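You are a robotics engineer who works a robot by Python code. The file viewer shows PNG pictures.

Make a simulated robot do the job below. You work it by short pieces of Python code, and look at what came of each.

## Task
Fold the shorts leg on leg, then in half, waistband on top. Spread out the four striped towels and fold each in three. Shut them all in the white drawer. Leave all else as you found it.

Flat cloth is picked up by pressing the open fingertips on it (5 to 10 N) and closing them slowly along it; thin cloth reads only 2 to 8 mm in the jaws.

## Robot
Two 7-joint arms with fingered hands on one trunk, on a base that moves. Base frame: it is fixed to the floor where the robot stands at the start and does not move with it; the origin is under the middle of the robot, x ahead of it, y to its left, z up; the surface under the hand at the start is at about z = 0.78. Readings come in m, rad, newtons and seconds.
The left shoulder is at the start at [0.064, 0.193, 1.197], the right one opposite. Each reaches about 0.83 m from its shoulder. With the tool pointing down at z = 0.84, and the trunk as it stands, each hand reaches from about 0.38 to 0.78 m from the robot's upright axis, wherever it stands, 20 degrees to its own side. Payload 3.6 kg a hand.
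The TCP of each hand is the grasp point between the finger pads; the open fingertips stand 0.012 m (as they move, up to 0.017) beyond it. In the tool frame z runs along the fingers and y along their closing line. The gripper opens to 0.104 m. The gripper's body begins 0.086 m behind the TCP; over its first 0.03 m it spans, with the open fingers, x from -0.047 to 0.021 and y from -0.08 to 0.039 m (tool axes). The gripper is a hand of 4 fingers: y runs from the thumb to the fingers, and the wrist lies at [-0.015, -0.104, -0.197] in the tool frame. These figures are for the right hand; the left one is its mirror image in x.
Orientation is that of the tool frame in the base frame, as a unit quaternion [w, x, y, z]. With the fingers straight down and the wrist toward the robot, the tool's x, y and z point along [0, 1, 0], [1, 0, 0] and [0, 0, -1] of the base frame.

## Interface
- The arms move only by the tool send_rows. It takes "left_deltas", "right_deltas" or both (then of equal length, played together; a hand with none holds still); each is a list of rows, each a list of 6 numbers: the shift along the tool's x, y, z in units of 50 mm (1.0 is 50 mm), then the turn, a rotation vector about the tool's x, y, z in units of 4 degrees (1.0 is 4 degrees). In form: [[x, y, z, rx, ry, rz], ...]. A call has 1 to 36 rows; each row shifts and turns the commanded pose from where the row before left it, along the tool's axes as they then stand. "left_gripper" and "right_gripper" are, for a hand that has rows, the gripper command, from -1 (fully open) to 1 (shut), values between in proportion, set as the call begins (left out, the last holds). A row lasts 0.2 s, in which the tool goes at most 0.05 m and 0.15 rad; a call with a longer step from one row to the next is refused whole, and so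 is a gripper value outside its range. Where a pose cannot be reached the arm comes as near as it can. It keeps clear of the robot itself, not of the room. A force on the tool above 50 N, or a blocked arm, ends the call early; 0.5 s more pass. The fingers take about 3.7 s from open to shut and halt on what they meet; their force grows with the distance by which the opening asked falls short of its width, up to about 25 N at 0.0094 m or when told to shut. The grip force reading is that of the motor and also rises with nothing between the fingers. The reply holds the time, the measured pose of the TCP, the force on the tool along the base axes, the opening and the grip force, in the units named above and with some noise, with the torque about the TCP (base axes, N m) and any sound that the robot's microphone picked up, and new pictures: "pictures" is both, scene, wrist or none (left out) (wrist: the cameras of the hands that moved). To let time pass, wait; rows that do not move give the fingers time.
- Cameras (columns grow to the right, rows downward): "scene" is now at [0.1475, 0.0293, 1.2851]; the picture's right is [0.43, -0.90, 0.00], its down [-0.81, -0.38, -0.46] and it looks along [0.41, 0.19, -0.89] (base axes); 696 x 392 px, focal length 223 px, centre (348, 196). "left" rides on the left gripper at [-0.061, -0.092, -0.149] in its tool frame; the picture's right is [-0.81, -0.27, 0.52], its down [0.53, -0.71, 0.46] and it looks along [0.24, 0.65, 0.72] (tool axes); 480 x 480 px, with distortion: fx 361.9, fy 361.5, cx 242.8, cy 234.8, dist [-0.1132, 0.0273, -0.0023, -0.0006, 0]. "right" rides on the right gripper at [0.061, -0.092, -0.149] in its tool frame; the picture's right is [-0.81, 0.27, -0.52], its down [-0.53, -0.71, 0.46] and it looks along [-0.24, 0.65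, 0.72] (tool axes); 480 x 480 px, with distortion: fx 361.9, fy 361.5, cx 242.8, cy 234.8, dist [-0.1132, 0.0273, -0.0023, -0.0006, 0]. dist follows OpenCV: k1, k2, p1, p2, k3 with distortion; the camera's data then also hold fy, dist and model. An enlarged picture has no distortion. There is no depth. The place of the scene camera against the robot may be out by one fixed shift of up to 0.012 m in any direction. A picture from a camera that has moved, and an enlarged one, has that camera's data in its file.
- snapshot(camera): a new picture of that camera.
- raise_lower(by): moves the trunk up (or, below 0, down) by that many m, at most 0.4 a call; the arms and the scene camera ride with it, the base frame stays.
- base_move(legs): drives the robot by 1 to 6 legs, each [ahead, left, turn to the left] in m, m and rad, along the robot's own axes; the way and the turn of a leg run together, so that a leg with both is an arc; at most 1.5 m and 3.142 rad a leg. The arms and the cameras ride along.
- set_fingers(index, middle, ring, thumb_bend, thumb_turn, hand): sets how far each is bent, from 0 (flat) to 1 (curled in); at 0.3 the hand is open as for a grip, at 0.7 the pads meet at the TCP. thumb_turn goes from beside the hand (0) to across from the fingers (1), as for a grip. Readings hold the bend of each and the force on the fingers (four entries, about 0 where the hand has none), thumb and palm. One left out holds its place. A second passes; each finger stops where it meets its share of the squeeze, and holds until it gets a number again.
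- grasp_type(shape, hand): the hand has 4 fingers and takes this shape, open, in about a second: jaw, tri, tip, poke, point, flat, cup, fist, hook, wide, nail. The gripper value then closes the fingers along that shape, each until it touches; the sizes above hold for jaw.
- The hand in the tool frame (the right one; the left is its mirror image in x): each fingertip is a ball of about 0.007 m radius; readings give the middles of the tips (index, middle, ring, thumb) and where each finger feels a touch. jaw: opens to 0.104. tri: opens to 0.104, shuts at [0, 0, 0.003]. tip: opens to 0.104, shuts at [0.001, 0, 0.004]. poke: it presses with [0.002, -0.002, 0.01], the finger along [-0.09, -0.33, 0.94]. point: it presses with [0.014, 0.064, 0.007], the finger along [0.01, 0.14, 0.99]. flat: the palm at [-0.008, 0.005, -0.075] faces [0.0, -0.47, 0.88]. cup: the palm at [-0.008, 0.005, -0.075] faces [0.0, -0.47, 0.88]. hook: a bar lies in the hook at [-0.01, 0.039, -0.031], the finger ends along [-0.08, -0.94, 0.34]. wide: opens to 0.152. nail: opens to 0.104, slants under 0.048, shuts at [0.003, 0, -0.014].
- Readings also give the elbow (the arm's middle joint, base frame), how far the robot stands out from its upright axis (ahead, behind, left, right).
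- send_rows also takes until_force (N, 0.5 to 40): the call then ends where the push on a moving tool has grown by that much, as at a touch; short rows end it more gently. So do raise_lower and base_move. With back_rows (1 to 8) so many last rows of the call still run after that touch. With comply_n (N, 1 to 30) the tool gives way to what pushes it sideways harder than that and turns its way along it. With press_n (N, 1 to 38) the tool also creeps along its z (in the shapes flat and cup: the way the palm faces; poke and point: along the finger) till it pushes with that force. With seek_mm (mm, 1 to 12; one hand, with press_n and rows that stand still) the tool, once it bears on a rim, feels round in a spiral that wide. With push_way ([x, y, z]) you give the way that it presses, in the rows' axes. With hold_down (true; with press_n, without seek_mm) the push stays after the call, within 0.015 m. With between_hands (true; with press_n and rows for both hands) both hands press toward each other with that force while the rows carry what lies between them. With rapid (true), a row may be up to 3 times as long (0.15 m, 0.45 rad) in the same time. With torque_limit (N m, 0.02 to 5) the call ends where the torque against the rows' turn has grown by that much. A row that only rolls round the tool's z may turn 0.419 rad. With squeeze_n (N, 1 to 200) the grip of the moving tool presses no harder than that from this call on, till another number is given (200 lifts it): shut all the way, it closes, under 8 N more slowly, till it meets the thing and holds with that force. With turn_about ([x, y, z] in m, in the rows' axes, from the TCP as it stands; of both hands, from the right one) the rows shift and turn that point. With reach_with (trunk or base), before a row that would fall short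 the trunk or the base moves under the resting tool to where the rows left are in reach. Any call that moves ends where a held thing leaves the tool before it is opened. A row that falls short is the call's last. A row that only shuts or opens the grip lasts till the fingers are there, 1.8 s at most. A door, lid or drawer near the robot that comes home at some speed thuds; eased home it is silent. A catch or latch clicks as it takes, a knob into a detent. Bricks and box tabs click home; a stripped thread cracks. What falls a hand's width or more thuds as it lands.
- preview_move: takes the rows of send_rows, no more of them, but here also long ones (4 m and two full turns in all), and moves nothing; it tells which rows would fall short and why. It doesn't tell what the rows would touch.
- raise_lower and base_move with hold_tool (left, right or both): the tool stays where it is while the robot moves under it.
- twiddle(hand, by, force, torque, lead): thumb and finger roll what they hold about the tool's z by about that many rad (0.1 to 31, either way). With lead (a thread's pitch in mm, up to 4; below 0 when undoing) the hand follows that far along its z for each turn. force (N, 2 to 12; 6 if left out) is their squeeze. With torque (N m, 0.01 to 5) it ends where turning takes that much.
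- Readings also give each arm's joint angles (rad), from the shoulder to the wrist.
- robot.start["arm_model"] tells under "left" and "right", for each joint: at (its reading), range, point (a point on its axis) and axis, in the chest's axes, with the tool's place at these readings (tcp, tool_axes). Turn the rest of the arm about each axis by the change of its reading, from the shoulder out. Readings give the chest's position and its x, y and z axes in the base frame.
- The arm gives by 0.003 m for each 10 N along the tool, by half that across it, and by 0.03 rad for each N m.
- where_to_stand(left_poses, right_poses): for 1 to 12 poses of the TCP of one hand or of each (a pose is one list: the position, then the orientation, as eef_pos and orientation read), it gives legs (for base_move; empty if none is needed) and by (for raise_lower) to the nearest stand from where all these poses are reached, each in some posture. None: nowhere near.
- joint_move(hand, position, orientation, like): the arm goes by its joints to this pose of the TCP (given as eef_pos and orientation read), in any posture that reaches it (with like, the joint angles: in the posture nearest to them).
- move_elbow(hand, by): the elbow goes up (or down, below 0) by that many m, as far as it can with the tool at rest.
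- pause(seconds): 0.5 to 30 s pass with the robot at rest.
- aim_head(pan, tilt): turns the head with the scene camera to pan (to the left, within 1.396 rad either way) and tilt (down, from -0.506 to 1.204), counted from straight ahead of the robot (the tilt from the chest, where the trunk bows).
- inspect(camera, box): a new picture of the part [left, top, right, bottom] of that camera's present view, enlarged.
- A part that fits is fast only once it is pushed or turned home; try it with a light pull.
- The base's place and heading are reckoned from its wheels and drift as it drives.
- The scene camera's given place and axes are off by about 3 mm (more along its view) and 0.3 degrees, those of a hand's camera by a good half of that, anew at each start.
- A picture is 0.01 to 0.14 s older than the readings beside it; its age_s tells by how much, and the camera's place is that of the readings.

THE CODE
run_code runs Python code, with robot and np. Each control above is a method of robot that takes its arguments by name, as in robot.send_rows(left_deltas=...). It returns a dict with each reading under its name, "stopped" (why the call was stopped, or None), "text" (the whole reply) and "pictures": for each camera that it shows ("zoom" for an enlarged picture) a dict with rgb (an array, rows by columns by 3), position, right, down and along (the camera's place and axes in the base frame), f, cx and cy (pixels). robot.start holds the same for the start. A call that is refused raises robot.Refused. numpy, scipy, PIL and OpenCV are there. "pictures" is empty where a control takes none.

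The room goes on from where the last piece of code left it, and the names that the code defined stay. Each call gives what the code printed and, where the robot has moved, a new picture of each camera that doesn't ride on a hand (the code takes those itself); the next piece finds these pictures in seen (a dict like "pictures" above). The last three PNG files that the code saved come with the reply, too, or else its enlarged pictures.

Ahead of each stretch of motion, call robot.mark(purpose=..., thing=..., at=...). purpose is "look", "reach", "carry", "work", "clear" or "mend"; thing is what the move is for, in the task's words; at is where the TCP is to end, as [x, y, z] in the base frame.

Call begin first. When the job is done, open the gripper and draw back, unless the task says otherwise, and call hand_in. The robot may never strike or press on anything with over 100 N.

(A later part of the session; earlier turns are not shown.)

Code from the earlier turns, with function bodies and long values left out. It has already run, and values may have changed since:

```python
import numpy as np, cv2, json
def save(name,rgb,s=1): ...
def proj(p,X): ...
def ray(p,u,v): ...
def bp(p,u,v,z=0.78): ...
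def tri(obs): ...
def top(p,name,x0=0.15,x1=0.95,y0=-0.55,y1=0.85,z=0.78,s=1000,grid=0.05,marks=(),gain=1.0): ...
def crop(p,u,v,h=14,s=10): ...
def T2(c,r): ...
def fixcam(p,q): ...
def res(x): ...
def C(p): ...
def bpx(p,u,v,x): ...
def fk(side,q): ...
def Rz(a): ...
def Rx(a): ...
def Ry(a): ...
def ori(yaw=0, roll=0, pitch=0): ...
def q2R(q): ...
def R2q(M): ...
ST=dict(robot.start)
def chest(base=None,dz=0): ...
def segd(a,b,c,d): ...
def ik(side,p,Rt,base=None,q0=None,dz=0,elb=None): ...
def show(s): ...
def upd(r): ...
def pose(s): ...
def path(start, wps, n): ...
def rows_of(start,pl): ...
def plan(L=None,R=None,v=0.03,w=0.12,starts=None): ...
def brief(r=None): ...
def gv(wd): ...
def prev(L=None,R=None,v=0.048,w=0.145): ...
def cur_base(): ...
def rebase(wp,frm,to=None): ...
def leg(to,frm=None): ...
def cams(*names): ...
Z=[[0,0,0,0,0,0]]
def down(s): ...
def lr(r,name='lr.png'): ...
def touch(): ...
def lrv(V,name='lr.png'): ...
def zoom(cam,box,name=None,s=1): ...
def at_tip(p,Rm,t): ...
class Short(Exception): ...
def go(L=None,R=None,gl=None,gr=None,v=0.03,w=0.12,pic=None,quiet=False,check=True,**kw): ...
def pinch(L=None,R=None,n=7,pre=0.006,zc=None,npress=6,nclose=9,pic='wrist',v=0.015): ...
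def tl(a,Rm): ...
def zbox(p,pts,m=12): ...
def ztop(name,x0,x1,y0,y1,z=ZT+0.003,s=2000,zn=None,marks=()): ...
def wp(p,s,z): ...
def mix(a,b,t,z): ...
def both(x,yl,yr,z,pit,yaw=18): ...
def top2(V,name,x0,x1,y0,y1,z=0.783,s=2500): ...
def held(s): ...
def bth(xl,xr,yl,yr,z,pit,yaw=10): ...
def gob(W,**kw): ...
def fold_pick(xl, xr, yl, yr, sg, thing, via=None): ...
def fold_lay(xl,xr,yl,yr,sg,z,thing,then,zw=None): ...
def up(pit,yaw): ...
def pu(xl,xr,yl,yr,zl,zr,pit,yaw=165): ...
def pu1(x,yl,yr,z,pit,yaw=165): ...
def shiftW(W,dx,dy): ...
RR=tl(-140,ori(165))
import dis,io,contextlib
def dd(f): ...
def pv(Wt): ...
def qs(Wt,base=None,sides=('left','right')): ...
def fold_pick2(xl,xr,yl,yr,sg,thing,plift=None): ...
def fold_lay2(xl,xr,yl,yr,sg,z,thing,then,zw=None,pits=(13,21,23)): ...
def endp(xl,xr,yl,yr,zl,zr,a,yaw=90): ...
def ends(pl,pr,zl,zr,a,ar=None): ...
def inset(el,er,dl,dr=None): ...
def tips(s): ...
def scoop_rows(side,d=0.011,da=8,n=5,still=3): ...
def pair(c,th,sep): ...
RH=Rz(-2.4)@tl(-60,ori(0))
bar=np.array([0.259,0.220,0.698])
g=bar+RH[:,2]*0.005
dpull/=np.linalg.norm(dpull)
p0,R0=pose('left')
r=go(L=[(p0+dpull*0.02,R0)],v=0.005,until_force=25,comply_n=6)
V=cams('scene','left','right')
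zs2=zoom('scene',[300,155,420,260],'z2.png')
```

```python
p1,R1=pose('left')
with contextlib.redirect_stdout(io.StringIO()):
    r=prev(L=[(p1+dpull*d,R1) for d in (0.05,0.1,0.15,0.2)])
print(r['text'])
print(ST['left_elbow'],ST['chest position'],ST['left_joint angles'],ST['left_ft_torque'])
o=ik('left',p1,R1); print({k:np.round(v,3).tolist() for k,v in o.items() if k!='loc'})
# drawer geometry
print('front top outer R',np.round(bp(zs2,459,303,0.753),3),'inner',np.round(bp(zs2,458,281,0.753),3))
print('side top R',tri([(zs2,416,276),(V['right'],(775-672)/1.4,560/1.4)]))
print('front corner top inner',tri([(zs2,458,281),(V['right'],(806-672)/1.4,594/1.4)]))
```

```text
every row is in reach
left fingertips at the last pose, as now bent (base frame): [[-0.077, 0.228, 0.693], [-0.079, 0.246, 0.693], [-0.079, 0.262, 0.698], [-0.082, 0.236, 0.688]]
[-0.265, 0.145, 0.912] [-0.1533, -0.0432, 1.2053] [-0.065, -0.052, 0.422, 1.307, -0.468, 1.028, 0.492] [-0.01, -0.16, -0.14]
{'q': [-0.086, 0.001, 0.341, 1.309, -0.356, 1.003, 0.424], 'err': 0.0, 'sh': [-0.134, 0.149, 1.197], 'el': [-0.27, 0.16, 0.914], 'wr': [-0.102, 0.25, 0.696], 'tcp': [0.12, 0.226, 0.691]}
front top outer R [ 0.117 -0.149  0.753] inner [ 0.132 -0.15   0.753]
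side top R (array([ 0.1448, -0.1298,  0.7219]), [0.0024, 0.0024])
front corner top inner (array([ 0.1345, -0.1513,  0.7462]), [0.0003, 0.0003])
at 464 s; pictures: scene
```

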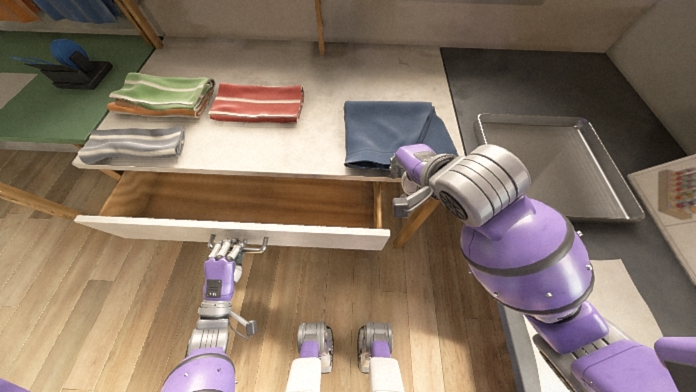

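```python
r=go(L=[(p1+dpull*0.04+np.array([0,0,0.002]),R1)],v=0.005,until_force=15); print(r['text'][:200]); touch()
```

```text
L [0.0809 0.228  0.6926] F [2.9, 1.7, -7.5] w 0.0 gf 24.3 ff [4.0, 0.0, 0.0, 0.0, 31.9, 0.0] q [-0.19  0.08  0.23  1.32 -0.16  1.04  0.3 ] el [-0.298, 0.183, 0.931]
R [ 0.1937 -0.16    0.8642] F [0.2, 0.1, 0.3] w 0.0396 gf 0.1 ff [0.0, 0.0, 0.0, 0.0, 0.0, 0.0] q [ 0.5   0.48 -0.47  2.43  0.14 -1.59  0.52] el [-0.098, -0.368, 0.915]
t 466.6 base [-0.2018, -0.044, -0.003] chest [-0.1532, -0.0429, 1.2049] stopped None {'left_touch': [[-0.0058, 0.0021, -0.0148], None, None, [-0.0005, -0.0058, -0.0051]], "left joints allow a turn about the tool's z of": [2.094, -0.349], 'stops so far': 1}
time_s: 466.6
left_eef_pos: [0.0809, 0.228, 0.6926]
left_orientation: [0.367, 0.621, 0.598, 0.351]
left_wrist_force: [2.9, 1.7, -7.5]
left_ft_torque: [-0.01, -0.2, -0.17]
left_grip_width: 0.0
left_gri
left ff [4.0, 0.0, 0.0, 0.0, 31.9, 0.0] tips [[-0.0049, 0.0004, 0.0031], [0.0104, -0.002, 0.0007], [0.0268, 0.0026, -0.0019], [0.0009, -0.0066, 0.0021]]
right ff [0.0, 0.0, 0.0, 0.0, 0.0, 0.0] tips [[0.0061, 0.0278, 0.004], [-0.0117, 0.027, 0.0042], [-0.0264, 0.0274, -0.0005], [0.0004, -0.0273, 0.0027]]
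at 467 s; pictures: scene
```

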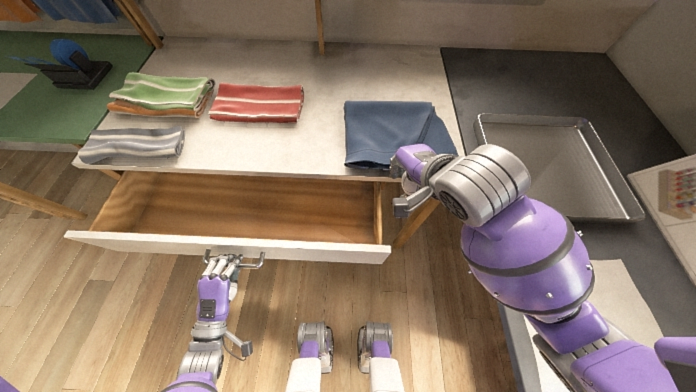

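```python
p1,R1=pose('left')
r=go(L=[(p1+dpull*0.02+np.array([0,0,-0.004]),R1),(p1+dpull*0.148+np.array([0,0,-0.004]),R1)],v=0.005,until_force=14); touch()
V=cams('scene'); save('sc.png',V['scene']['rgb'],2)
```

```text
L [-0.0545  0.2349  0.6907] F [2.9, 3.0, 0.4] w 0.0 gf 25.0 ff [6.3, 0.1, 0.1, 0.0, 1.9, 0.1] q [-0.4   0.21  0.06  1.17  0.11  1.38  0.15] el [-0.344, 0.215, 0.973]
R [ 0.1937 -0.16    0.8642] F [0.3, 0.2, 0.1] w 0.0396 gf 0.1 ff [0.0, 0.0, 0.0, 0.1, 0.1, 0.1] q [ 0.49  0.48 -0.47  2.43  0.14 -1.59  0.52] el [-0.098, -0.368, 0.915]
t 473.6 base [-0.2019, -0.044, -0.003] chest [-0.1533, -0.0431, 1.2053] stopped stopped in row 31 (left hand): the force on the tool changed by as much as was asked; the commanded pose now lies on the row's line, as far along as the tool got {'left_touch': [[-0.0076, 0.0045, -0.0153], None, None, [-0.0005, -0.0081, -0.0178]], "left joints allow a turn about the tool's z of": [5.411, -0.873], 'stops so far': 1, 'stopped in row 31 (left hand)': "the force on the tool changed by as much as was asked; the commanded pose now lies on the row's line, as far along as the tool got"}
  OFF left [0.0125 0.0007 0.0021] 0.4
left ff [6.3, 0.1, 0.1, 0.0, 1.9, 0.1] tips [[-0.0061, 0.0009, 0.0038], [0.009, -0.0001, 0.0019], [0.0268, 0.0026, -0.0019], [-0.0004, -0.0043, 0.0009]]
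right ff [0.0, 0.0, 0.0, 0.1, 0.1, 0.1] tips [[0.0061, 0.0278, 0.004], [-0.0117, 0.027, 0.0042], [-0.0264, 0.0274, -0.0005], [0.0004, -0.0273, 0.0027]]
at 474 s; pictures: scene, sc.png
```

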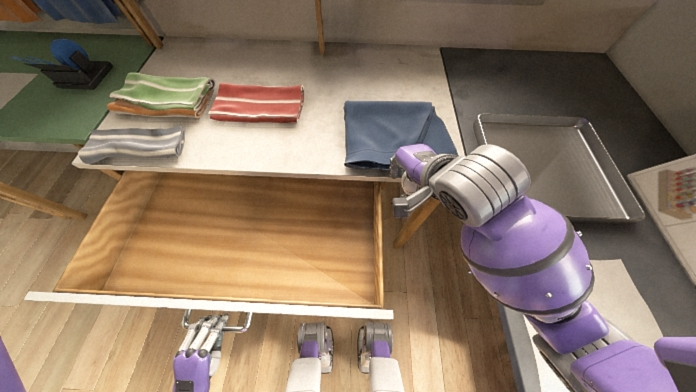

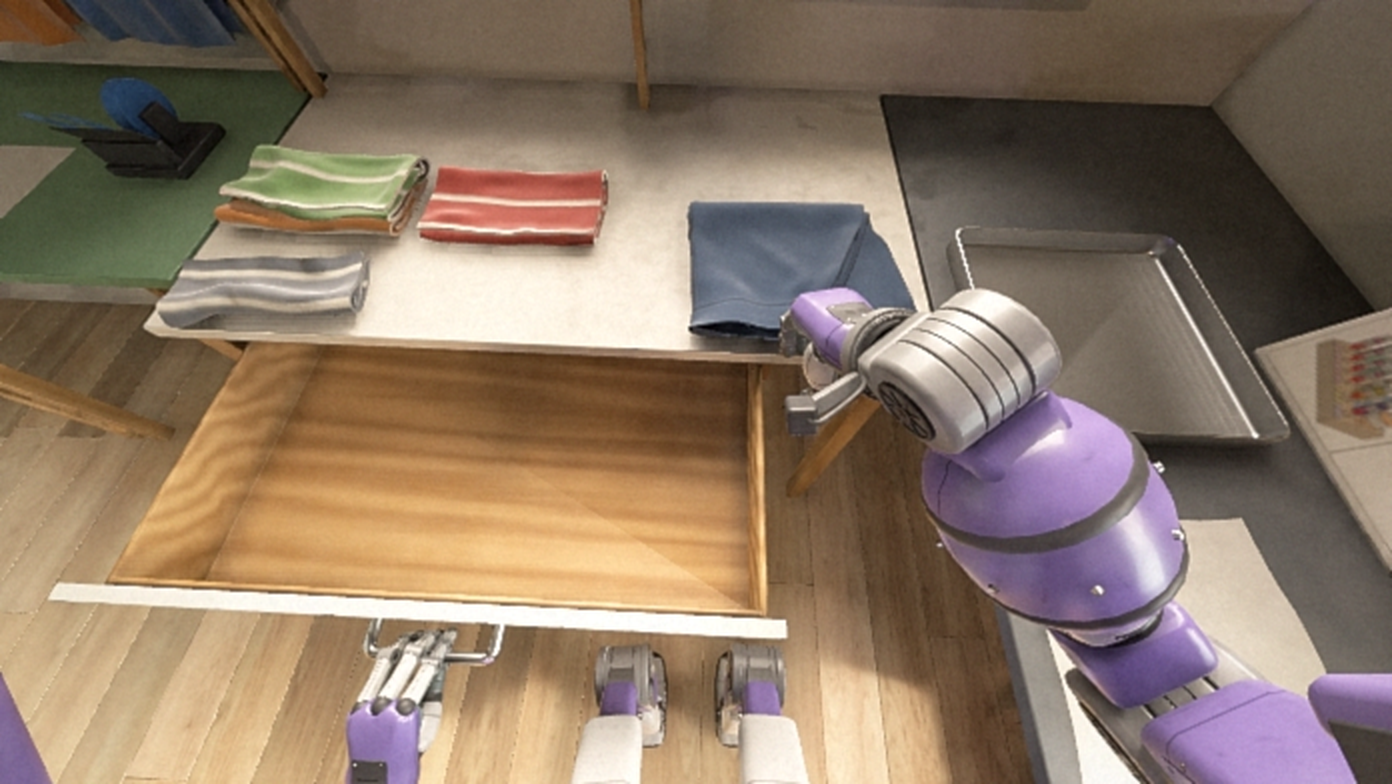

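```python
VD=V['scene']
def bpy(p,u,v,y):
    a=bp(p,u,v,0.5); b=bp(p,u,v,0.9); t=(y-a[1])/(b[1]-a[1]); return a+(b-a)*t
print('front top corners',np.round([bp(VD,50/2,598/2,0.75),bp(VD,57/2,584/2,0.75),bp(VD,787/2,638/2,0.75),bp(VD,787/2,621/2,0.75)],3).tolist())
for zt in (0.722,0.73):
    tl_=[bp(VD,u/2,v/2,zt) for u,v in [(112,578),(252,344),(752,610),(748,366),(767,610)]]
    print(zt,np.round(tl_,3).tolist())
    print(' floor',np.round(bpy(VD,208/2,580/2,tl_[0][1]),3),np.round(bpy(VD,318/2,347/2,tl_[1][1]-0.003),3))
zs=zoom('scene',[20,230,180,330],'z1.png')
zs2=zoom('scene',[330,85,480,180],'z2.png')
print(ST['stands out'])
```

```text
front top corners [[-0.013, 0.629, 0.75], [0.0, 0.631, 0.75], [-0.056, -0.141, 0.75], [-0.041, -0.143, 0.75]]
0.722 [[0.008, 0.61, 0.722], [0.322, 0.592, 0.722], [-0.03, -0.11, 0.722], [0.283, -0.125, 0.722], [-0.03, -0.127, 0.722]]
 floor [0.014 0.61  0.613] [0.378 0.589 0.627]
0.73 [[0.008, 0.6, 0.73], [0.316, 0.582, 0.73], [-0.03, -0.109, 0.73], [0.278, -0.124, 0.73], [-0.03, -0.126, 0.73]]
 floor [0.013 0.6   0.623] [0.372 0.579 0.636]
[0.46, 0.26, 0.36, 0.4]
at 474 s; pictures: z1.png, z2.png
```

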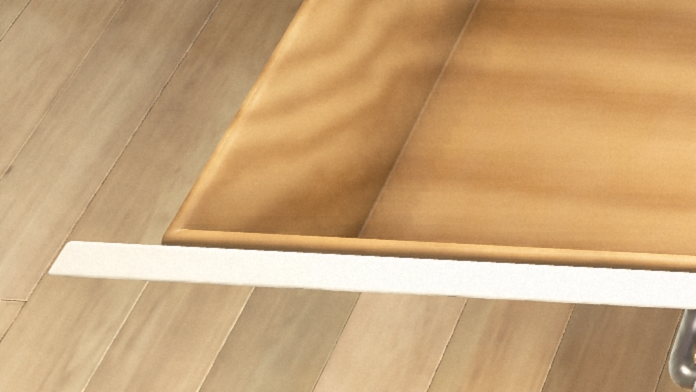

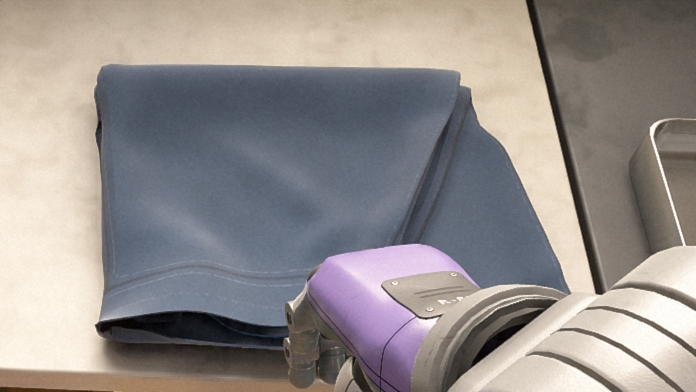

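```python
print('fold',np.round([bp(zs2,u,v,0.805) for u,v in [(105,66),(280,66),(458,72),(470,88)]],3).tolist())
print('near',np.round([bp(zs2,u,v,z) for u,v,z in [(97,325,0.80),(200,312,0.825),(110,343,0.785),(566,290,0.79)]],3).tolist())
print('table edge',np.round([bp(VD,u/2,v/2,0.78) for u,v in [(146,326),(400,338),(700,351)]],3).tolist())
p1,R1=pose('left')
Lp=[(p1-R1[:,2]*0.028,R1),(np.array([-0.085,0.236,0.80]),tl(-55,ori(-3))),(np.array([0.05,0.19,0.875]),tl(-30,ori(-8))),(np.array([0.25,0.05,0.885]),tl(-8,ori(-10))),(np.array([0.42,-0.045,0.872]),tl(6,ori(-10)))]
pr_,Rr_=pose('right')
Rp=[(pr_,Rr_),(pr_,Rr_),(pr_+[0.02,-0.01,0.01],Rr_),(np.array([0.29,-0.2,0.885]),tl(0,ori(10))),(np.array([0.42,-0.222,0.872]),tl(6,ori(10)))]
pv(list(zip(Lp,Rp)))
qs([bth(0.50,0.50,-0.068,-0.245,0.805,15),bth(0.49,0.49,-0.068,-0.245,0.805,21),bth(0.45,0.45,-0.068,-0.245,0.90,5),bth(0.34,0.34,-0.068,-0.245,1.05,-25)],base=(-0.14,-0.07,0))
qs([bth(0.02,0.02,0.17,-0.01,0.89,-15),bth(0.13,0.13,0.17,-0.01,0.77,10),bth(0.255,0.255,0.17,-0.01,0.67,15),bth(0.28,0.28,0.17,-0.01,0.67,-15)],base=(-0.33,0.08,0))
```

```text
fold [[0.519, -0.046, 0.805], [0.52, -0.174, 0.805], [0.514, -0.303, 0.805], [0.497, -0.309, 0.805]]
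near [[0.294, -0.041, 0.8], [0.286, -0.102, 0.825], [0.291, -0.049, 0.785], [0.329, -0.346, 0.79]]
table edge [[0.312, 0.676, 0.78], [0.293, 0.337, 0.78], [0.272, -0.056, 0.78]]
left hand would fall short: row 2, 3 (row 2: joint 6 at its end (1 is at the shoulder); short by 0.045 m and 0.454 rad; another posture of the arm reaches the last pose; with reach_with the robot looks for a place from which the rows are in reach)
l [ 0.5   -0.068  0.805] [ 0.66 -0.13 -0.26  1.33 -0.54 -0.15  0.53] err 0.000
l [ 0.49  -0.068  0.805] [ 0.68 -0.04 -0.37  1.41 -0.42 -0.35  0.56] err 0.000
l [ 0.45  -0.068  0.9  ] [ 0.49 -0.08 -0.34  1.75 -0.59 -0.24  0.53] err 0.000
l [ 0.34  -0.068  1.05 ] [ 0.14 -0.26 -0.3   2.14 -0.84  0.25  0.44] err 0.000
r [ 0.5   -0.245  0.805] [ 0.62  0.26 -0.23  1.44 -0.07 -0.14  0.4 ] err 0.000
r [ 0.49  -0.245  0.805] [ 0.63  0.32 -0.29  1.53 -0.01 -0.31  0.43] err 0.000
r [ 0.45  -0.245  0.9  ] [ 0.43  0.28 -0.15  1.85 -0.14 -0.2   0.42] err 0.000
r [ 0.34  -0.245  1.05 ] [ 0.13  0.13  0.03  2.24 -0.26  0.21  0.37] err 0.000
l [0.02 0.17 0.89] [-0.32 -0.2   0.    2.05 -0.61  0.75  0.41] err 0.000
l [0.13 0.17 0.77] [ 0.06 -0.01 -0.12  1.78 -0.71  0.16  0.68] err 0.000
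l [0.255 0.17  0.67 ] [ 0.58 -0.12  0.07  0.96 -0.7   0.39  0.55] err 0.000
l [0.28 0.17 0.67] [ 0.79 -0.16  0.4   0.45 -0.63  1.11  0.12] err 0.049
r [ 0.02 -0.01  0.89] [-0.34 -0.34  0.04  2.04 -0.68  0.8   0.42] err 0.000
r [ 0.13 -0.01  0.77] [ 0.04 -0.14 -0.06  1.78 -0.84  0.18  0.69] err 0.000
r [ 0.255 -0.01   0.67 ] [ 0.58 -0.23  0.23  0.97 -0.82  0.4   0.5 ] err 0.000
r [ 0.28 -0.01  0.67] [ 0.8  -0.22  0.55  0.47 -0.72  1.1   0.1 ] err 0.048
at 474 s; pictures: scene
```

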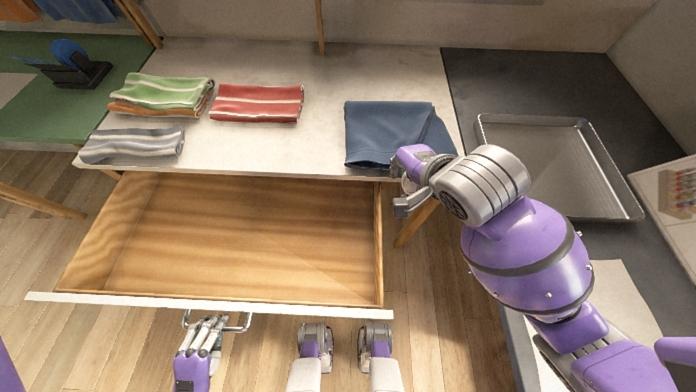

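```python
import types,builtins
def gl(code):
    s={i.argval for i in dis.get_instructions(code) if i.opname=='LOAD_GLOBAL'}
    for c_ in code.co_consts:
        if hasattr(c_,'co_code'): s|=gl(c_)
    return s
used={}
for n,f in list(globals().items()):
    if isinstance(f,types.FunctionType) and f.__code__.co_filename.startswith('code'):
        for g_ in gl(f.__code__):
            v_=globals().get(g_)
            if g_ in globals() and not isinstance(v_,(types.FunctionType,types.ModuleType,type)): used.setdefault(g_,[]).append(n)
for k_,v_ in used.items(): print(k_,v_,str(globals()[k_])[:70].replace('\n',''))
print(np.round(ori(0),2))
```

```text
keys ['res'] ['hemLo', 'hemLi', 'hemRi', 'crotch', 'wL', 'wR', 'gFR', 'gFL', 'tNL',
obs ['res'] {'hemLo': {'d': (np.float64(238.8776838329975), np.float64(240.3230873
P ['res'] (0.797, 0.0905, 1.008)
Q ['C', 'zoom'] [ 0.0019  0.0023  0.0125  0.0016  0.0087 -0.0012  0.0031  0.0018 -0.00
am ['fk', 'ik'] {'left': {'at': [-0.22637, 0.42621, 0.38432, 2.49128, 0.50841, -1.2210
R0 ['ori'] [[ 0.0388  0.5054  0.862 ] [ 0.9992 -0.0177 -0.0346] [-0.0022  0.862
ST ['chest', 'upd', 'pose', 'brief', 'cur_base', 'touch', 'held', 'tips'] {'stopped': "stopped in row 31 (left hand): the force on the tool chan
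robot ['brief', 'go', 'prev', 'cams', 'zoom', 'pinch', 'ztop', 'fold_pick', 'fold_lay', 'fold_pick2', 'fold_lay2'] <__main__.Robot object at 0x7efc22fbc980>
Z ['pinch', 'fold_pick', 'fold_pick2', 'scoop_rows'] [[0, 0, 0, 0, 0, 0]]
u ['wp'] 795
[[ 0.04  0.51  0.86]
 [ 1.   -0.02 -0.03]
 [-0.    0.86 -0.51]]
at 474 s; pictures: none, as the robot has not moved
```

```python
R0=np.array([[0,1,0],[1,0,0],[0,0,-1.0]])
print(np.round(ori(0),2), np.allclose(tl(-140,ori(165)),RR))
p1,R1=pose('left')
Lp=[(p1-R1[:,2]*0.028,R1),(np.array([-0.085,0.236,0.80]),tl(-50,ori(-3))),(np.array([0.05,0.19,0.875]),tl(-28,ori(-8))),(np.array([0.25,0.05,0.885]),tl(-8,ori(-10))),(np.array([0.42,-0.055,0.872]),tl(6,ori(-10)))]
pr_,Rr_=pose('right')
Rp=[(pr_,Rr_),(pr_,Rr_),(pr_+[0.02,-0.01,0.01],Rr_),(np.array([0.29,-0.21,0.885]),tl(0,ori(10))),(np.array([0.42,-0.24,0.872]),tl(6,ori(10)))]
pv(list(zip(Lp,Rp)))
qs([bth(0.50,0.497,-0.078,-0.265,0.805,15),bth(0.49,0.487,-0.078,-0.265,0.805,21),bth(0.45,0.45,-0.078,-0.265,0.90,5),bth(0.34,0.34,-0.078,-0.265,1.05,-25)],base=(-0.14,-0.07,0))
qs([bth(0.02,0.02,0.17,-0.01,0.89,-15),bth(0.13,0.13,0.17,-0.01,0.77,10),bth(0.255,0.255,0.17,-0.01,0.67,15),bth(0.28,0.28,0.17,-0.01,0.67,-15)],base=(-0.33,0.08,0))
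```

```text
[[ 0.  1.  0.]
 [ 1.  0.  0.]
 [ 0.  0. -1.]] True
left hand would fall short: row 3, 4, 5 (row 3: joint 4 at its end (1 is at the shoulder); short by 0.036 m and 0.087 rad; another posture of the arm reaches the last pose; with reach_with the robot looks for a place from which the rows are in reach)
l [ 0.5   -0.078  0.805] [ 1.36 -0.16 -0.43  0.74  0.19 -1.25  0.25] err 0.000
l [ 0.49  -0.078  0.805] [ 1.44 -0.19 -0.4   0.59  0.23 -1.28  0.22] err 0.000
l [ 0.45  -0.078  0.9  ] [ 1.15 -0.06 -0.48  1.49  0.11 -1.6   0.35] err 0.000
l [ 0.34  -0.078  1.05 ] [ 1.03  0.02 -0.72  2.32 -0.23 -1.86  0.44] err 0.000
r [ 0.497 -0.265  0.805] [ 1.25  0.26 -0.37  1.    0.49 -1.33 -0.01] err 0.000
r [ 0.487 -0.265  0.805] [ 1.31  0.24 -0.38  0.9   0.51 -1.4  -0.02] err 0.000
r [ 0.45  -0.265  0.9  ] [ 1.07  0.39 -0.3   1.64  0.49 -1.56  0.16] err 0.000
r [ 0.34  -0.265  1.05 ] [ 0.82  0.61 -0.11  2.48  0.48 -1.6   0.4 ] err 0.006
l [0.02 0.17 0.89] [ 0.5   0.5  -0.85  2.48 -0.33 -1.56  0.75] err 0.040
l [0.13 0.17 0.77] [ 0.77  0.44 -0.67  1.89  0.32 -1.43  0.59] err 0.000
l [0.255 0.17  0.67 ] [ 1.12  0.15 -0.7   0.86  0.46 -0.99  0.27] err 0.000
l [0.28 0.17 0.67] [ 0.86  0.2  -0.66  1.11 -0.12 -0.54  0.63] err 0.000
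r [ 0.02 -0.01  0.89] [ 0.35  0.37 -0.69  2.48 -0.36 -1.48  0.56] err 0.040
r [ 0.13 -0.01  0.77] [ 0.67  0.3  -0.5   1.89  0.23 -1.48  0.41] err 0.000
r [ 0.255 -0.01   0.67 ] [ 1.08  0.08 -0.52  0.86  0.34 -1.02  0.18] err 0.000
r [ 0.28 -0.01  0.67] [ 0.81  0.13 -0.49  1.11 -0.1  -0.53  0.43] err 0.000
at 474 s; pictures: scene
```

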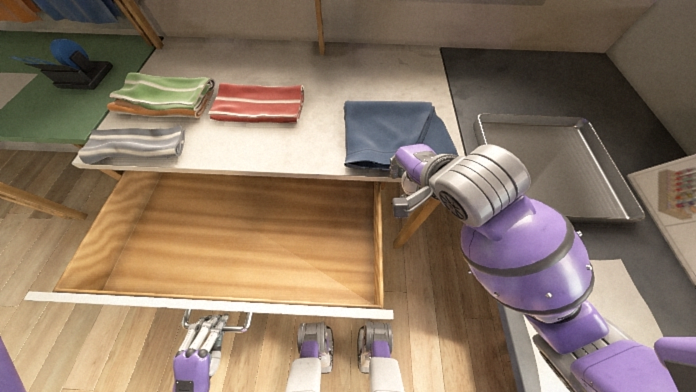

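```python
Lp=[(p1-R1[:,2]*0.028,R1),(np.array([-0.08,0.236,0.795]),tl(-60,ori(-3))),(np.array([0.06,0.19,0.835]),tl(-52,ori(-8))),(np.array([0.26,0.05,0.875]),tl(-18,ori(-10))),(np.array([0.42,-0.052,0.872]),tl(6,ori(-10)))]
Rp=[(pr_,Rr_),(pr_,Rr_),(pr_+[0.02,-0.01,0.01],Rr_),(np.array([0.29,-0.20,0.885]),tl(0,ori(10))),(np.array([0.42,-0.232,0.872]),tl(6,ori(10)))]
pv(list(zip(Lp,Rp)))
```

```text
every row is in reach
at 474 s; pictures: scene
```

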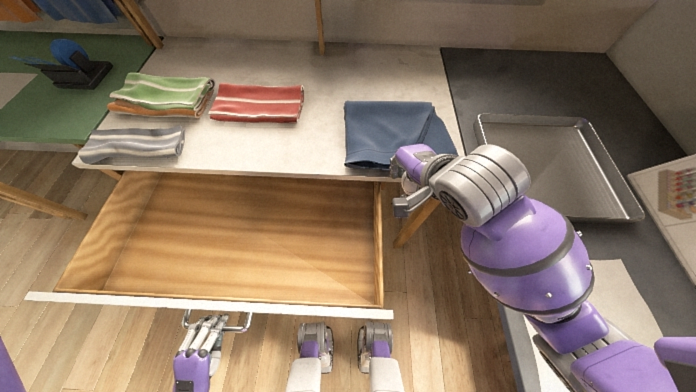

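```python
robot.mark(purpose='clear',thing='white drawer, handle',at=[-0.08,0.236,0.805])
r=upd(robot.send_rows(left_deltas=Z*2,left_gripper=gv(0.027))); touch()
Lp[1]=(np.array([-0.08,0.236,0.805]),tl(-62,ori(-3)))
r=go(L=Lp[:2],v=[0.012,0.03],quiet=True)
robot.mark(purpose='reach',thing='shorts, folded, by the fold',at=[0.497,-0.258,0.805])
r=go(L=Lp[2:],R=Rp[2:],gl=gv(0.066),gr=gv(0.066),v=0.036,w=0.14)
r=upd(robot.base_move(legs=[leg((-0.14,-0.072,0))])); brief(r)
V=cams('scene','left','right'); lrv(V)
```

```text
left ff [2.5, 0.1, 0.0, 0.0, 0.0, 0.1] tips [[-0.0063, 0.0204, 0.0037], [0.0114, 0.0202, 0.004], [0.0266, 0.021, -0.0002], [-0.0002, -0.0217, 0.0025]]
right ff [0.0, 0.0, 0.0, 0.1, 0.1, 0.1] tips [[0.0061, 0.0278, 0.004], [-0.0117, 0.027, 0.0042], [-0.0264, 0.0274, -0.0005], [0.0004, -0.0273, 0.0027]]
L [ 0.4201 -0.0508  0.8722] F [0.3, 0.4, 0.0] w 0.0684 gf 0.0 ff [0.0, 0.0, 0.0, 0.0, 0.0, 0.1] q [ 1.28  0.04 -0.68  1.27  0.3  -1.42  0.48] el [0.112, 0.144, 1.005]
R [ 0.4193 -0.2317  0.8728] F [0.3, 0.0, -0.2] w 0.0664 gf 0.2 ff [0.0, 0.0, 0.0, 0.0, 0.0, 0.0] q [ 1.15  0.36 -0.39  1.43  0.5  -1.43  0.15] el [0.074, -0.337, 0.989]
t 482.4 base [-0.2019, -0.0439, -0.003] chest [-0.1544, -0.0433, 1.2061] stopped None {"left joints allow a turn about the tool's z of": [1.222, -1.222], "right joints allow a turn about the tool's z of": [1.396, -1.222], 'stops so far': 1}
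L [ 0.4832 -0.0769  0.8712] F [0.5, 0.3, 0.1] w 0.0684 gf 0.1 ff [0.1, 0.1, 0.1, 0.0, 0.1, 0.0] q [ 1.28  0.04 -0.68  1.26  0.3  -1.42  0.48] el [0.174, 0.116, 1.005]
R [ 0.4827 -0.2581  0.8719] F [0.2, -0.2, -0.1] w 0.0664 gf 0.0 ff [0.0, 0.0, 0.1, 0.1, 0.0, 0.0] q [ 1.15  0.36 -0.39  1.43  0.5  -1.43  0.15] el [0.137, -0.364, 0.989]
t 483.8 base [-0.1397, -0.0691, -0.001] chest [-0.0912, -0.0716, 1.2061] stopped None {'stops so far': 1}
at 484 s; pictures: scene, lr.png
```

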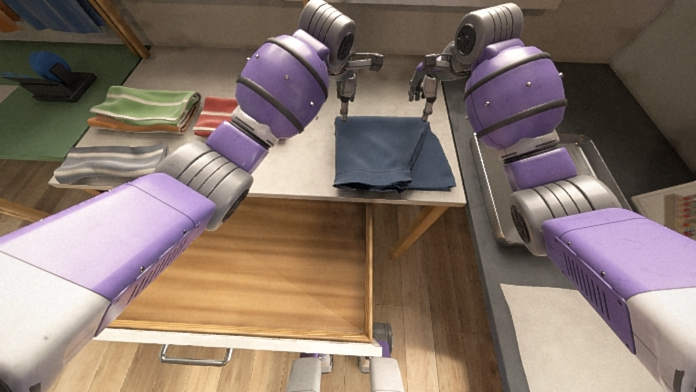

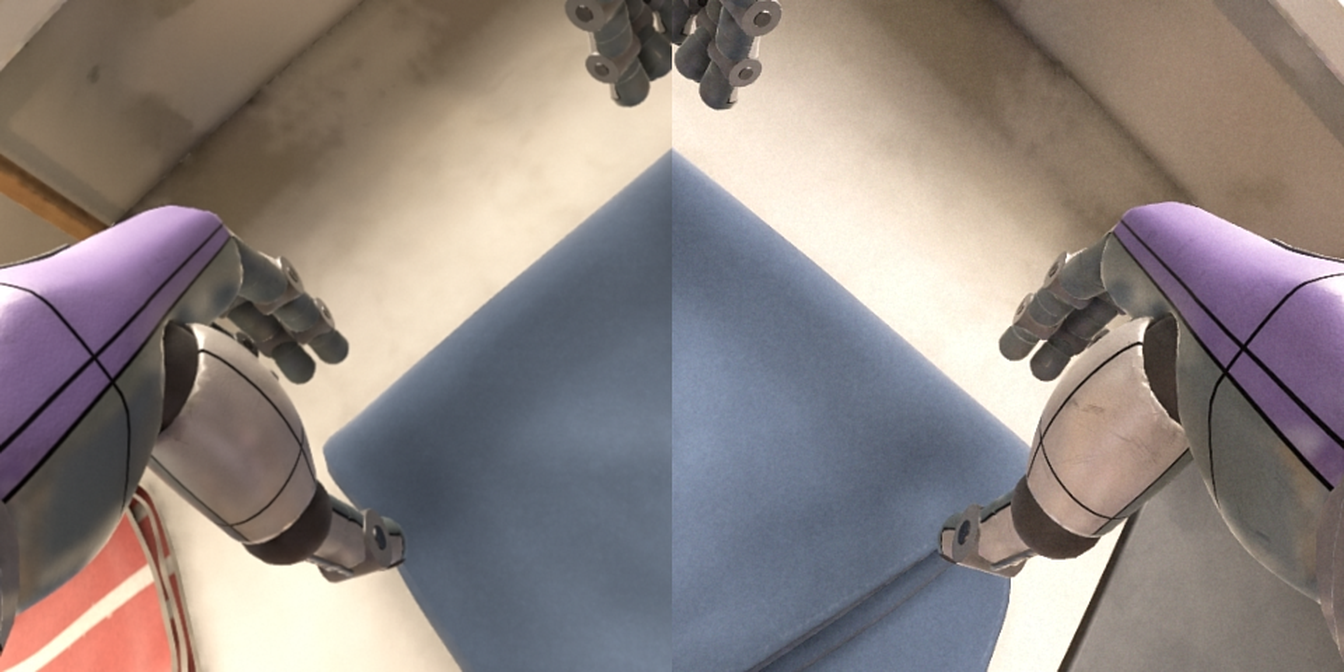

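```python
zs=zoom('scene',[325,105,465,200],'z1.png')
def tangent(p,u,v,r):
    a=bp(p,u,v,0.79); b=bp(p,u,v,0.82); d=(b-a)[[0,2]]; d/=np.linalg.norm(d); n=np.array([d[1],-d[0]])
    # centre is r on the near side of the ray
    zc=0.78+r; x=a[0]+(zc-a[2])*d[0]/d[1]; return round(x-r/n[0]+r,4), round(float(bp(p,u,v,zc+0.01)[1]),3)
for r_ in (0.013,0.017,0.021):
    print(r_,'L',tangent(V['left'],400/1.4,378/1.4,r_),tangent(V['left'],335/1.4,432/1.4,r_),'R',tangent(V['right'],(1000-672)/1.4,421/1.4,r_),tangent(V['right'],(900-672)/1.4,336/1.4,r_),'scene',tangent(zs2,280,66,r_))
print('left side',np.round(bp(V['left'],430/1.4,620/1.4,0.805),3),'right top edge',np.round(bp(V['right'],(900-672)/1.4,562/1.4,0.808),3),np.round(bp(V['right'],(780-672)/1.4,645/1.4,0.808),3))
```

```text
0.013 L (np.float64(0.5258), -0.096) (np.float64(0.5254), -0.052) R (np.float64(0.5238), -0.272) (np.float64(0.5248), -0.205) scene (np.float64(0.5267), -0.175)
0.017 L (np.float64(0.5231), -0.096) (np.float64(0.5227), -0.053) R (np.float64(0.5211), -0.271) (np.float64(0.5221), -0.205) scene (np.float64(0.5196), -0.173)
0.021 L (np.float64(0.5204), -0.097) (np.float64(0.52), -0.054) R (np.float64(0.5184), -0.27) (np.float64(0.5193), -0.205) scene (np.float64(0.5126), -0.172)
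left side [ 0.423 -0.046  0.805] right top edge [ 0.435 -0.267  0.808] [ 0.386 -0.246  0.808]
at 484 s; pictures: z1.png
```

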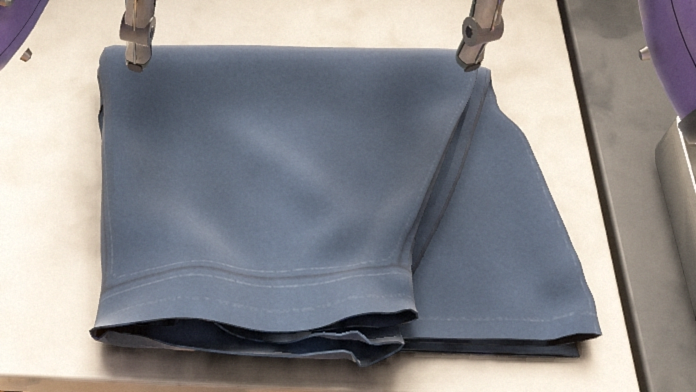

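```python
xl,xr,yl,yr=0.501,0.499,-0.076,-0.251
r=gob([bth(xl+0.002,xr+0.002,yl,yr,0.835,13),bth(xl,xr,yl,yr,0.807,14)],v=[0.018,0.01],quiet=True); brief(r)
r=upd(robot.send_rows(left_deltas=Z*5,right_deltas=Z*5,press_n=6,pictures='wrist')); brief(r); touch(); lr(r)
print(tips('left').tolist()); print(tips('right').tolist())
```

```text
L [ 0.4995 -0.0757  0.8077] F [0.3, 0.2, 0.1] w 0.0684 gf 0.0 ff [0.0, 0.0, 0.1, 0.1, 0.0, 0.0] q [ 1.42 -0.02 -0.79  0.8   0.5  -1.21  0.41] el [0.195, 0.094, 1.0381]
R [ 0.4989 -0.251   0.8072] F [0.2, 0.1, -0.1] w 0.0664 gf 0.0 ff [0.0, 0.0, 0.0, 0.0, 0.0, 0.1] q [ 1.25  0.26 -0.43  1.03  0.51 -1.31  0.05] el [0.164, -0.333, 1.004]
t 486.0 base [-0.1394, -0.0692, -0.001] chest [-0.0917, -0.0714, 1.2056] stopped None {"left joints allow a turn about the tool's z of": [0.524, -0.698], "right joints allow a turn about the tool's z of": [1.222, -0.698], 'stops so far': 1}
L [ 0.4984 -0.0761  0.8017] F [0.9, 0.6, 5.3] w 0.0668 gf 0.1 ff [1.3, 4.2, 0.1, 0.0, 0.0, 0.1] q [ 1.41 -0.02 -0.79  0.8   0.49 -1.19  0.41] el [0.194, 0.094, 1.036]
R [ 0.4971 -0.2507  0.801 ] F [0.3, 0.1, 5.7] w 0.066 gf 0.1 ff [0.6, 5.0, 0.1, 0.0, 0.0, 0.0] q [ 1.23  0.26 -0.43  1.04  0.5  -1.29  0.05] el [0.16, -0.333, 1.0]
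t 487.6 base [-0.1394, -0.0692, -0.001] chest [-0.0926, -0.0713, 1.2057] stopped None {'left_mean force': [1.18, 0.66, 2.8], 'left_touch': [[-0.0084, 0.0429, 0.0105], [0.0139, 0.0392, 0.0112], None, None], 'right_mean force': [0.37, -0.1, 2.93], 'right_touch': [[0.0089, 0.0425, 0.0118], [-0.0149, 0.0379, 0.0127], None, None], "left joints allow a turn about the tool's z of": [0.524, -0.698], "right joints allow a turn about the tool's z of": [1.222, -0.698], 'stops so far': 1}
left ff [1.3, 4.2, 0.1, 0.0, 0.0, 0.1] tips [[-0.0058, 0.0401, 0.0037], [0.0111, 0.0402, 0.003], [0.0263, 0.0398, -0.0001], [0.0003, -0.0403, 0.0039]]
right ff [0.6, 5.0, 0.1, 0.0, 0.0, 0.0] tips [[0.0057, 0.0398, 0.0039], [-0.0108, 0.0388, 0.004], [-0.0271, 0.0417, 0.0001], [0.0004, -0.0408, 0.0032]]
[[0.5349, -0.0889, 0.789], [0.5381, -0.0723, 0.789], [0.541, -0.0572, 0.7915], [0.459, -0.0687, 0.8072]]
[[0.5334, -0.2381, 0.7885], [0.5352, -0.2546, 0.7879], [0.5417, -0.2701, 0.7904], [0.4572, -0.2574, 0.8071]]
at 488 s; pictures: scene, lr.png
```

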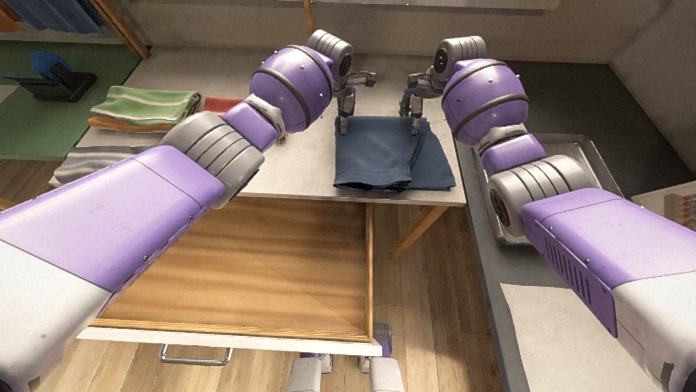

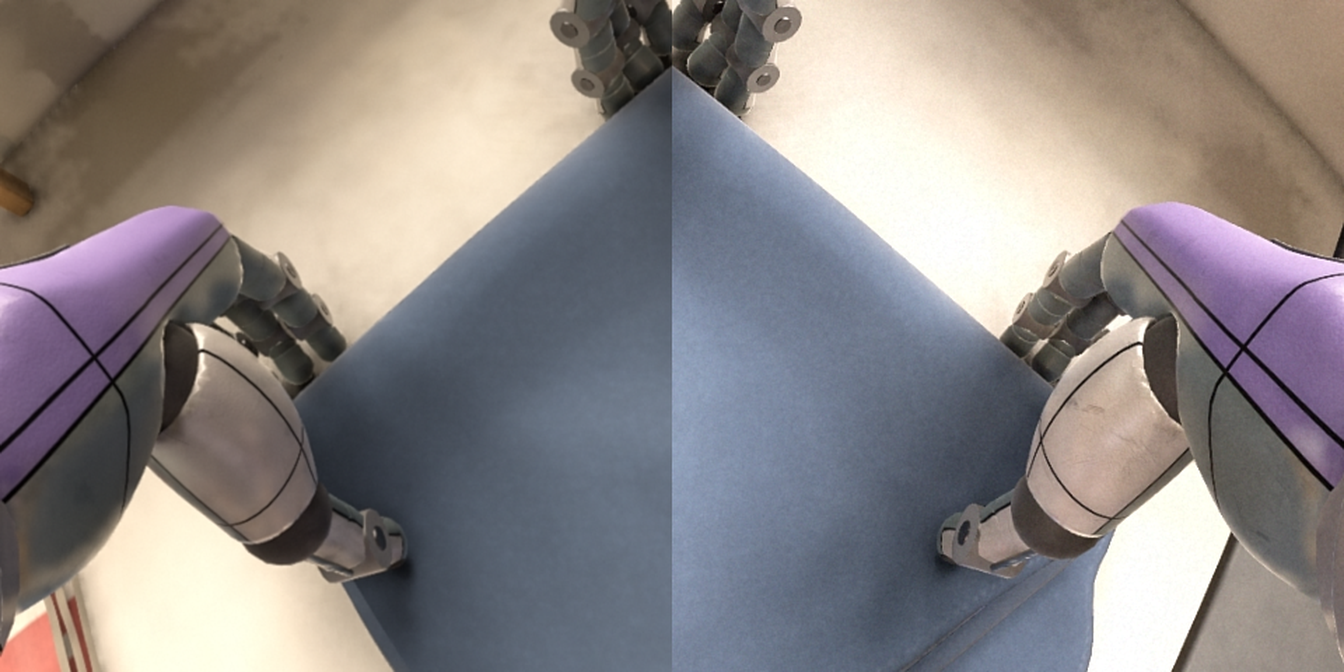

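```python
robot.mark(purpose='carry',thing='shorts, folded, into the drawer',at=[0.255,-0.01,0.67])
r=upd(robot.send_rows(left_deltas=scoop_rows('left',-0.017,-7,8,4),right_deltas=scoop_rows('right',-0.017,-7,8,4),left_gripper=1,right_gripper=1,press_n=5,pictures='wrist')); brief(r); touch()
lr(r,'a.png')
pl,pr=pose('left')[0],pose('right')[0]
r=gob([bth(pl[0]-0.002,pr[0]-0.002,pl[1],pr[1],0.82,17),bth(pl[0]-0.012,pr[0]-0.012,pl[1],pr[1],0.87,8)],v=[0.008,0.015],pic='both'); touch(); lr(r)
zs=zoom('scene',[325,85,465,200],'z1.png')
```

```text
L [ 0.4796 -0.0737  0.7963] F [1.2, -3.0, 3.2] w 0.0 gf 25.3 ff [0.0, 0.1, 0.0, 0.1, 0.0, 0.1] q [ 1.44 -0.06 -0.78  0.7   0.55 -1.27  0.36] el [0.198, 0.083, 1.046]
R [ 0.4787 -0.2534  0.7963] F [1.8, 2.6, 1.9] w 0.0 gf 0.6 ff [0.0, 0.0, 0.1, 0.0, 0.0, 0.0] q [ 1.28  0.24 -0.44  0.96  0.52 -1.4   0.04] el [0.169, -0.328, 1.01]
t 490.5 base [-0.1394, -0.0692, -0.001] chest [-0.0919, -0.0714, 1.2056] stopped None {'left_mean force': [1.06, -1.04, 2.12], 'right_mean force': [1.85, 1.13, 2.08], "left joints allow a turn about the tool's z of": [0.524, -0.524], "right joints allow a turn about the tool's z of": [1.222, -0.524], 'stops so far': 1}
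left ff [0.0, 0.1, 0.0, 0.1, 0.0, 0.1] tips [[-0.0046, 0.0018, 0.0043], [0.0107, 0.0026, 0.0026], [0.0281, 0.0017, 0.0005], [0.0003, -0.0183, 0.0047]]
right ff [0.0, 0.0, 0.1, 0.0, 0.0, 0.0] tips [[0.0059, 0.0076, 0.0049], [-0.0123, 0.0029, 0.0054], [-0.0279, -0.0002, 0.0001], [0.0013, -0.0175, 0.004]]
L [ 0.4669 -0.0734  0.8683] F [0.2, -0.7, -0.7] w 0.0 gf 24.9 ff [0.1, 0.0, 0.1, 0.0, 0.0, 0.0] q [ 1.31  0.12 -0.79  1.32  0.41 -1.45  0.57] el [0.178, 0.138, 1.01]
R [ 0.4663 -0.2532  0.8685] F [-0.2, 1.0, -0.5] w 0.0 gf 24.9 ff [0.0, 0.0, 0.1, 0.0, 0.0, 0.0] q [ 1.13  0.36 -0.38  1.48  0.49 -1.49  0.17] el [0.133, -0.364, 0.983]
t 493.7 base [-0.1395, -0.0692, -0.001] chest [-0.0915, -0.0715, 1.2056] stopped None {"left joints allow a turn about the tool's z of": [1.222, -1.222], "right joints allow a turn about the tool's z of": [1.396, -1.222], 'stops so far': 1}
left ff [0.1, 0.0, 0.1, 0.0, 0.0, 0.0] tips [[-0.0055, 0.0039, 0.0049], [0.0071, 0.0024, 0.0036], [0.0279, 0.0016, 0.0005], [-0.0039, -0.0137, 0.003]]
right ff [0.0, 0.0, 0.1, 0.0, 0.0, 0.0] tips [[0.0053, 0.0048, 0.0043], [-0.0085, 0.0019, 0.0052], [-0.0279, -0.0002, 0.0001], [0.0016, -0.0148, 0.0031]]
at 495 s; pictures: scene, a.png, lr.png, z1.png
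```

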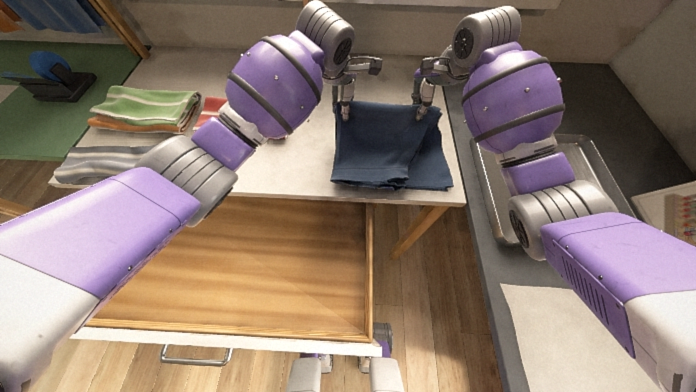

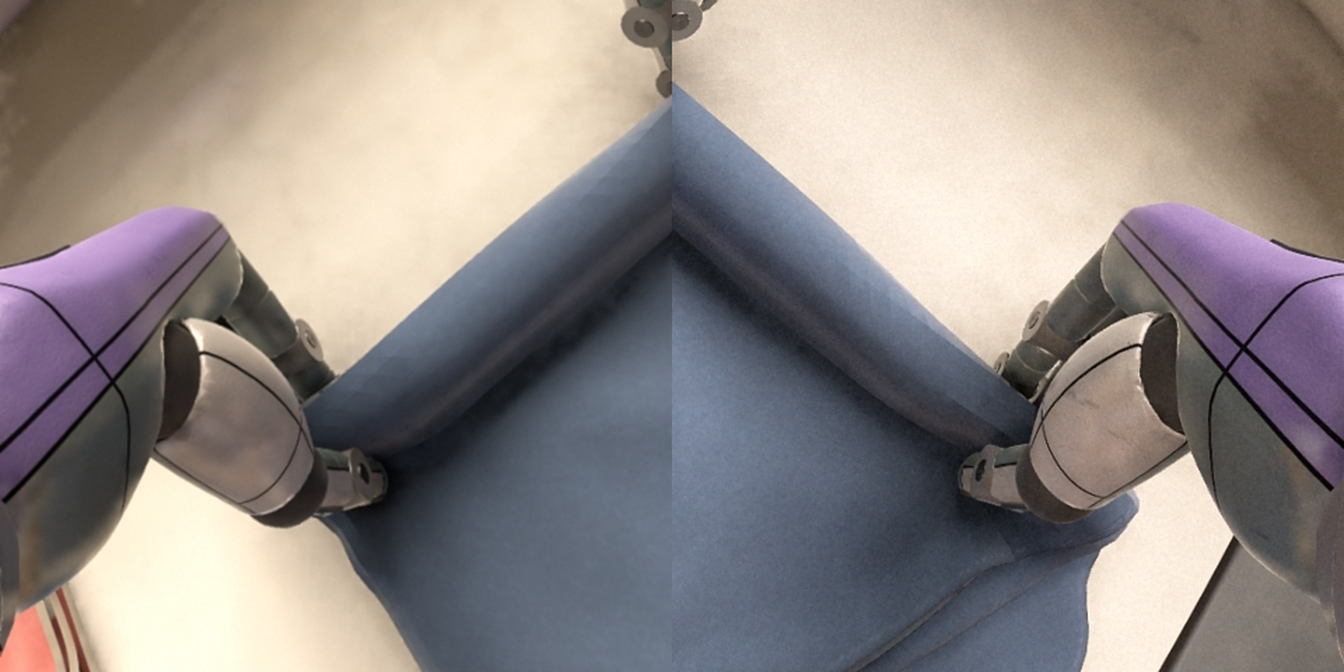

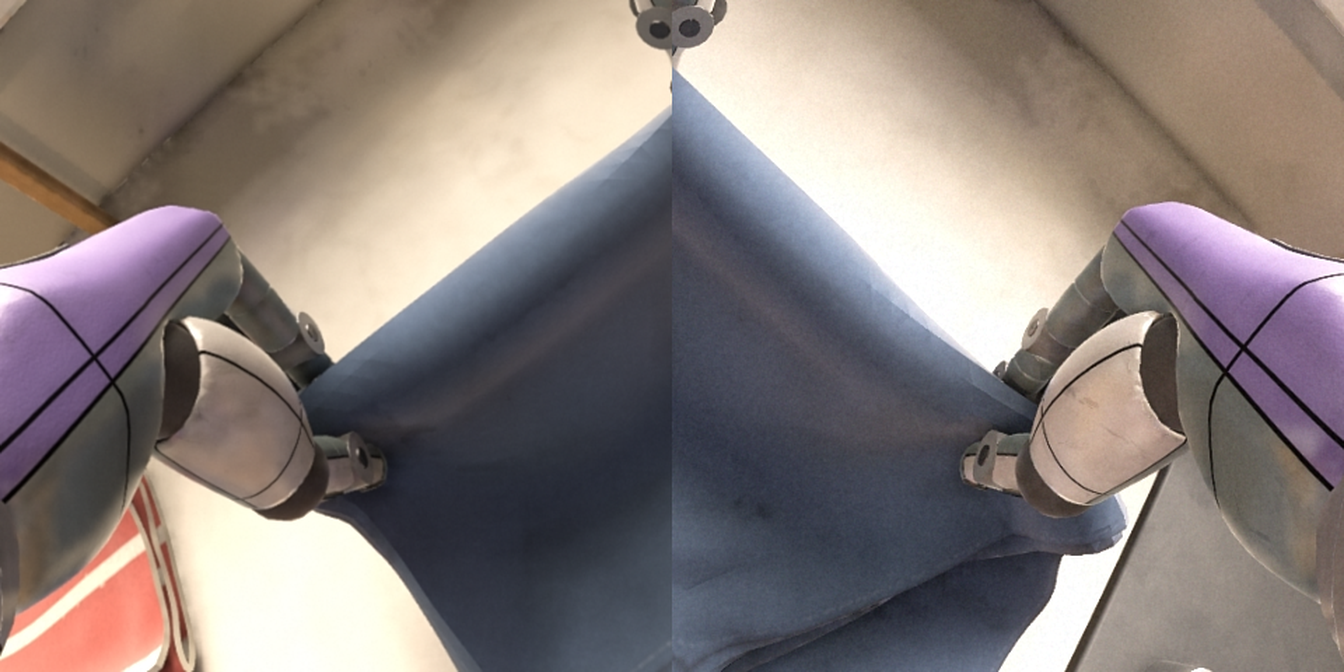

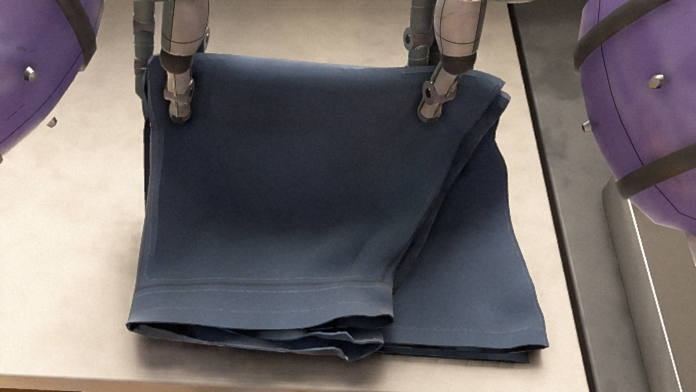

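```python
Wt=[bth(0.425,0.425,-0.072,-0.251,0.95,-8),bth(0.368,0.368,-0.062,-0.241,1.03,-24)]
r=gob(Wt,v=0.022,pic='both'); touch(); lr(r)
zs=zoom('scene',[270,40,520,220],'z1.png')
```

```text
L [ 0.3675 -0.0613  1.0303] F [0.6, -0.8, -1.4] w 0.0 gf 25.3 ff [0.0, 0.0, 0.0, 0.0, 0.0, 0.0] q [ 1.23  0.33 -0.88  2.26  0.06 -1.75  0.79] el [0.153, 0.2, 0.995]
R [ 0.3682 -0.2424  1.0303] F [0.1, 1.5, -1.4] w 0.0 gf 25.5 ff [0.1, 0.0, 0.1, 0.1, 0.0, 0.0] q [ 0.85  0.52 -0.23  2.4   0.34 -1.57  0.39] el [0.059, -0.413, 0.956]
t 497.2 base [-0.1395, -0.0692, -0.001] chest [-0.0917, -0.0715, 1.2058] stopped None {"left joints allow a turn about the tool's z of": [4.363, -1.047], "right joints allow a turn about the tool's z of": [1.222, -4.189], 'stops so far': 1}
left ff [0.0, 0.0, 0.0, 0.0, 0.0, 0.0] tips [[-0.0055, 0.0039, 0.0049], [0.0071, 0.0024, 0.0036], [0.0288, 0.002, 0.0019], [-0.0043, -0.0144, 0.0025]]
right ff [0.1, 0.0, 0.1, 0.1, 0.0, 0.0] tips [[0.0057, 0.0056, 0.0053], [-0.0126, 0.002, 0.0058], [-0.0279, -0.0002, 0.0001], [0.0006, -0.0136, 0.0028]]
at 499 s; pictures: scene, lr.png, z1.png
```

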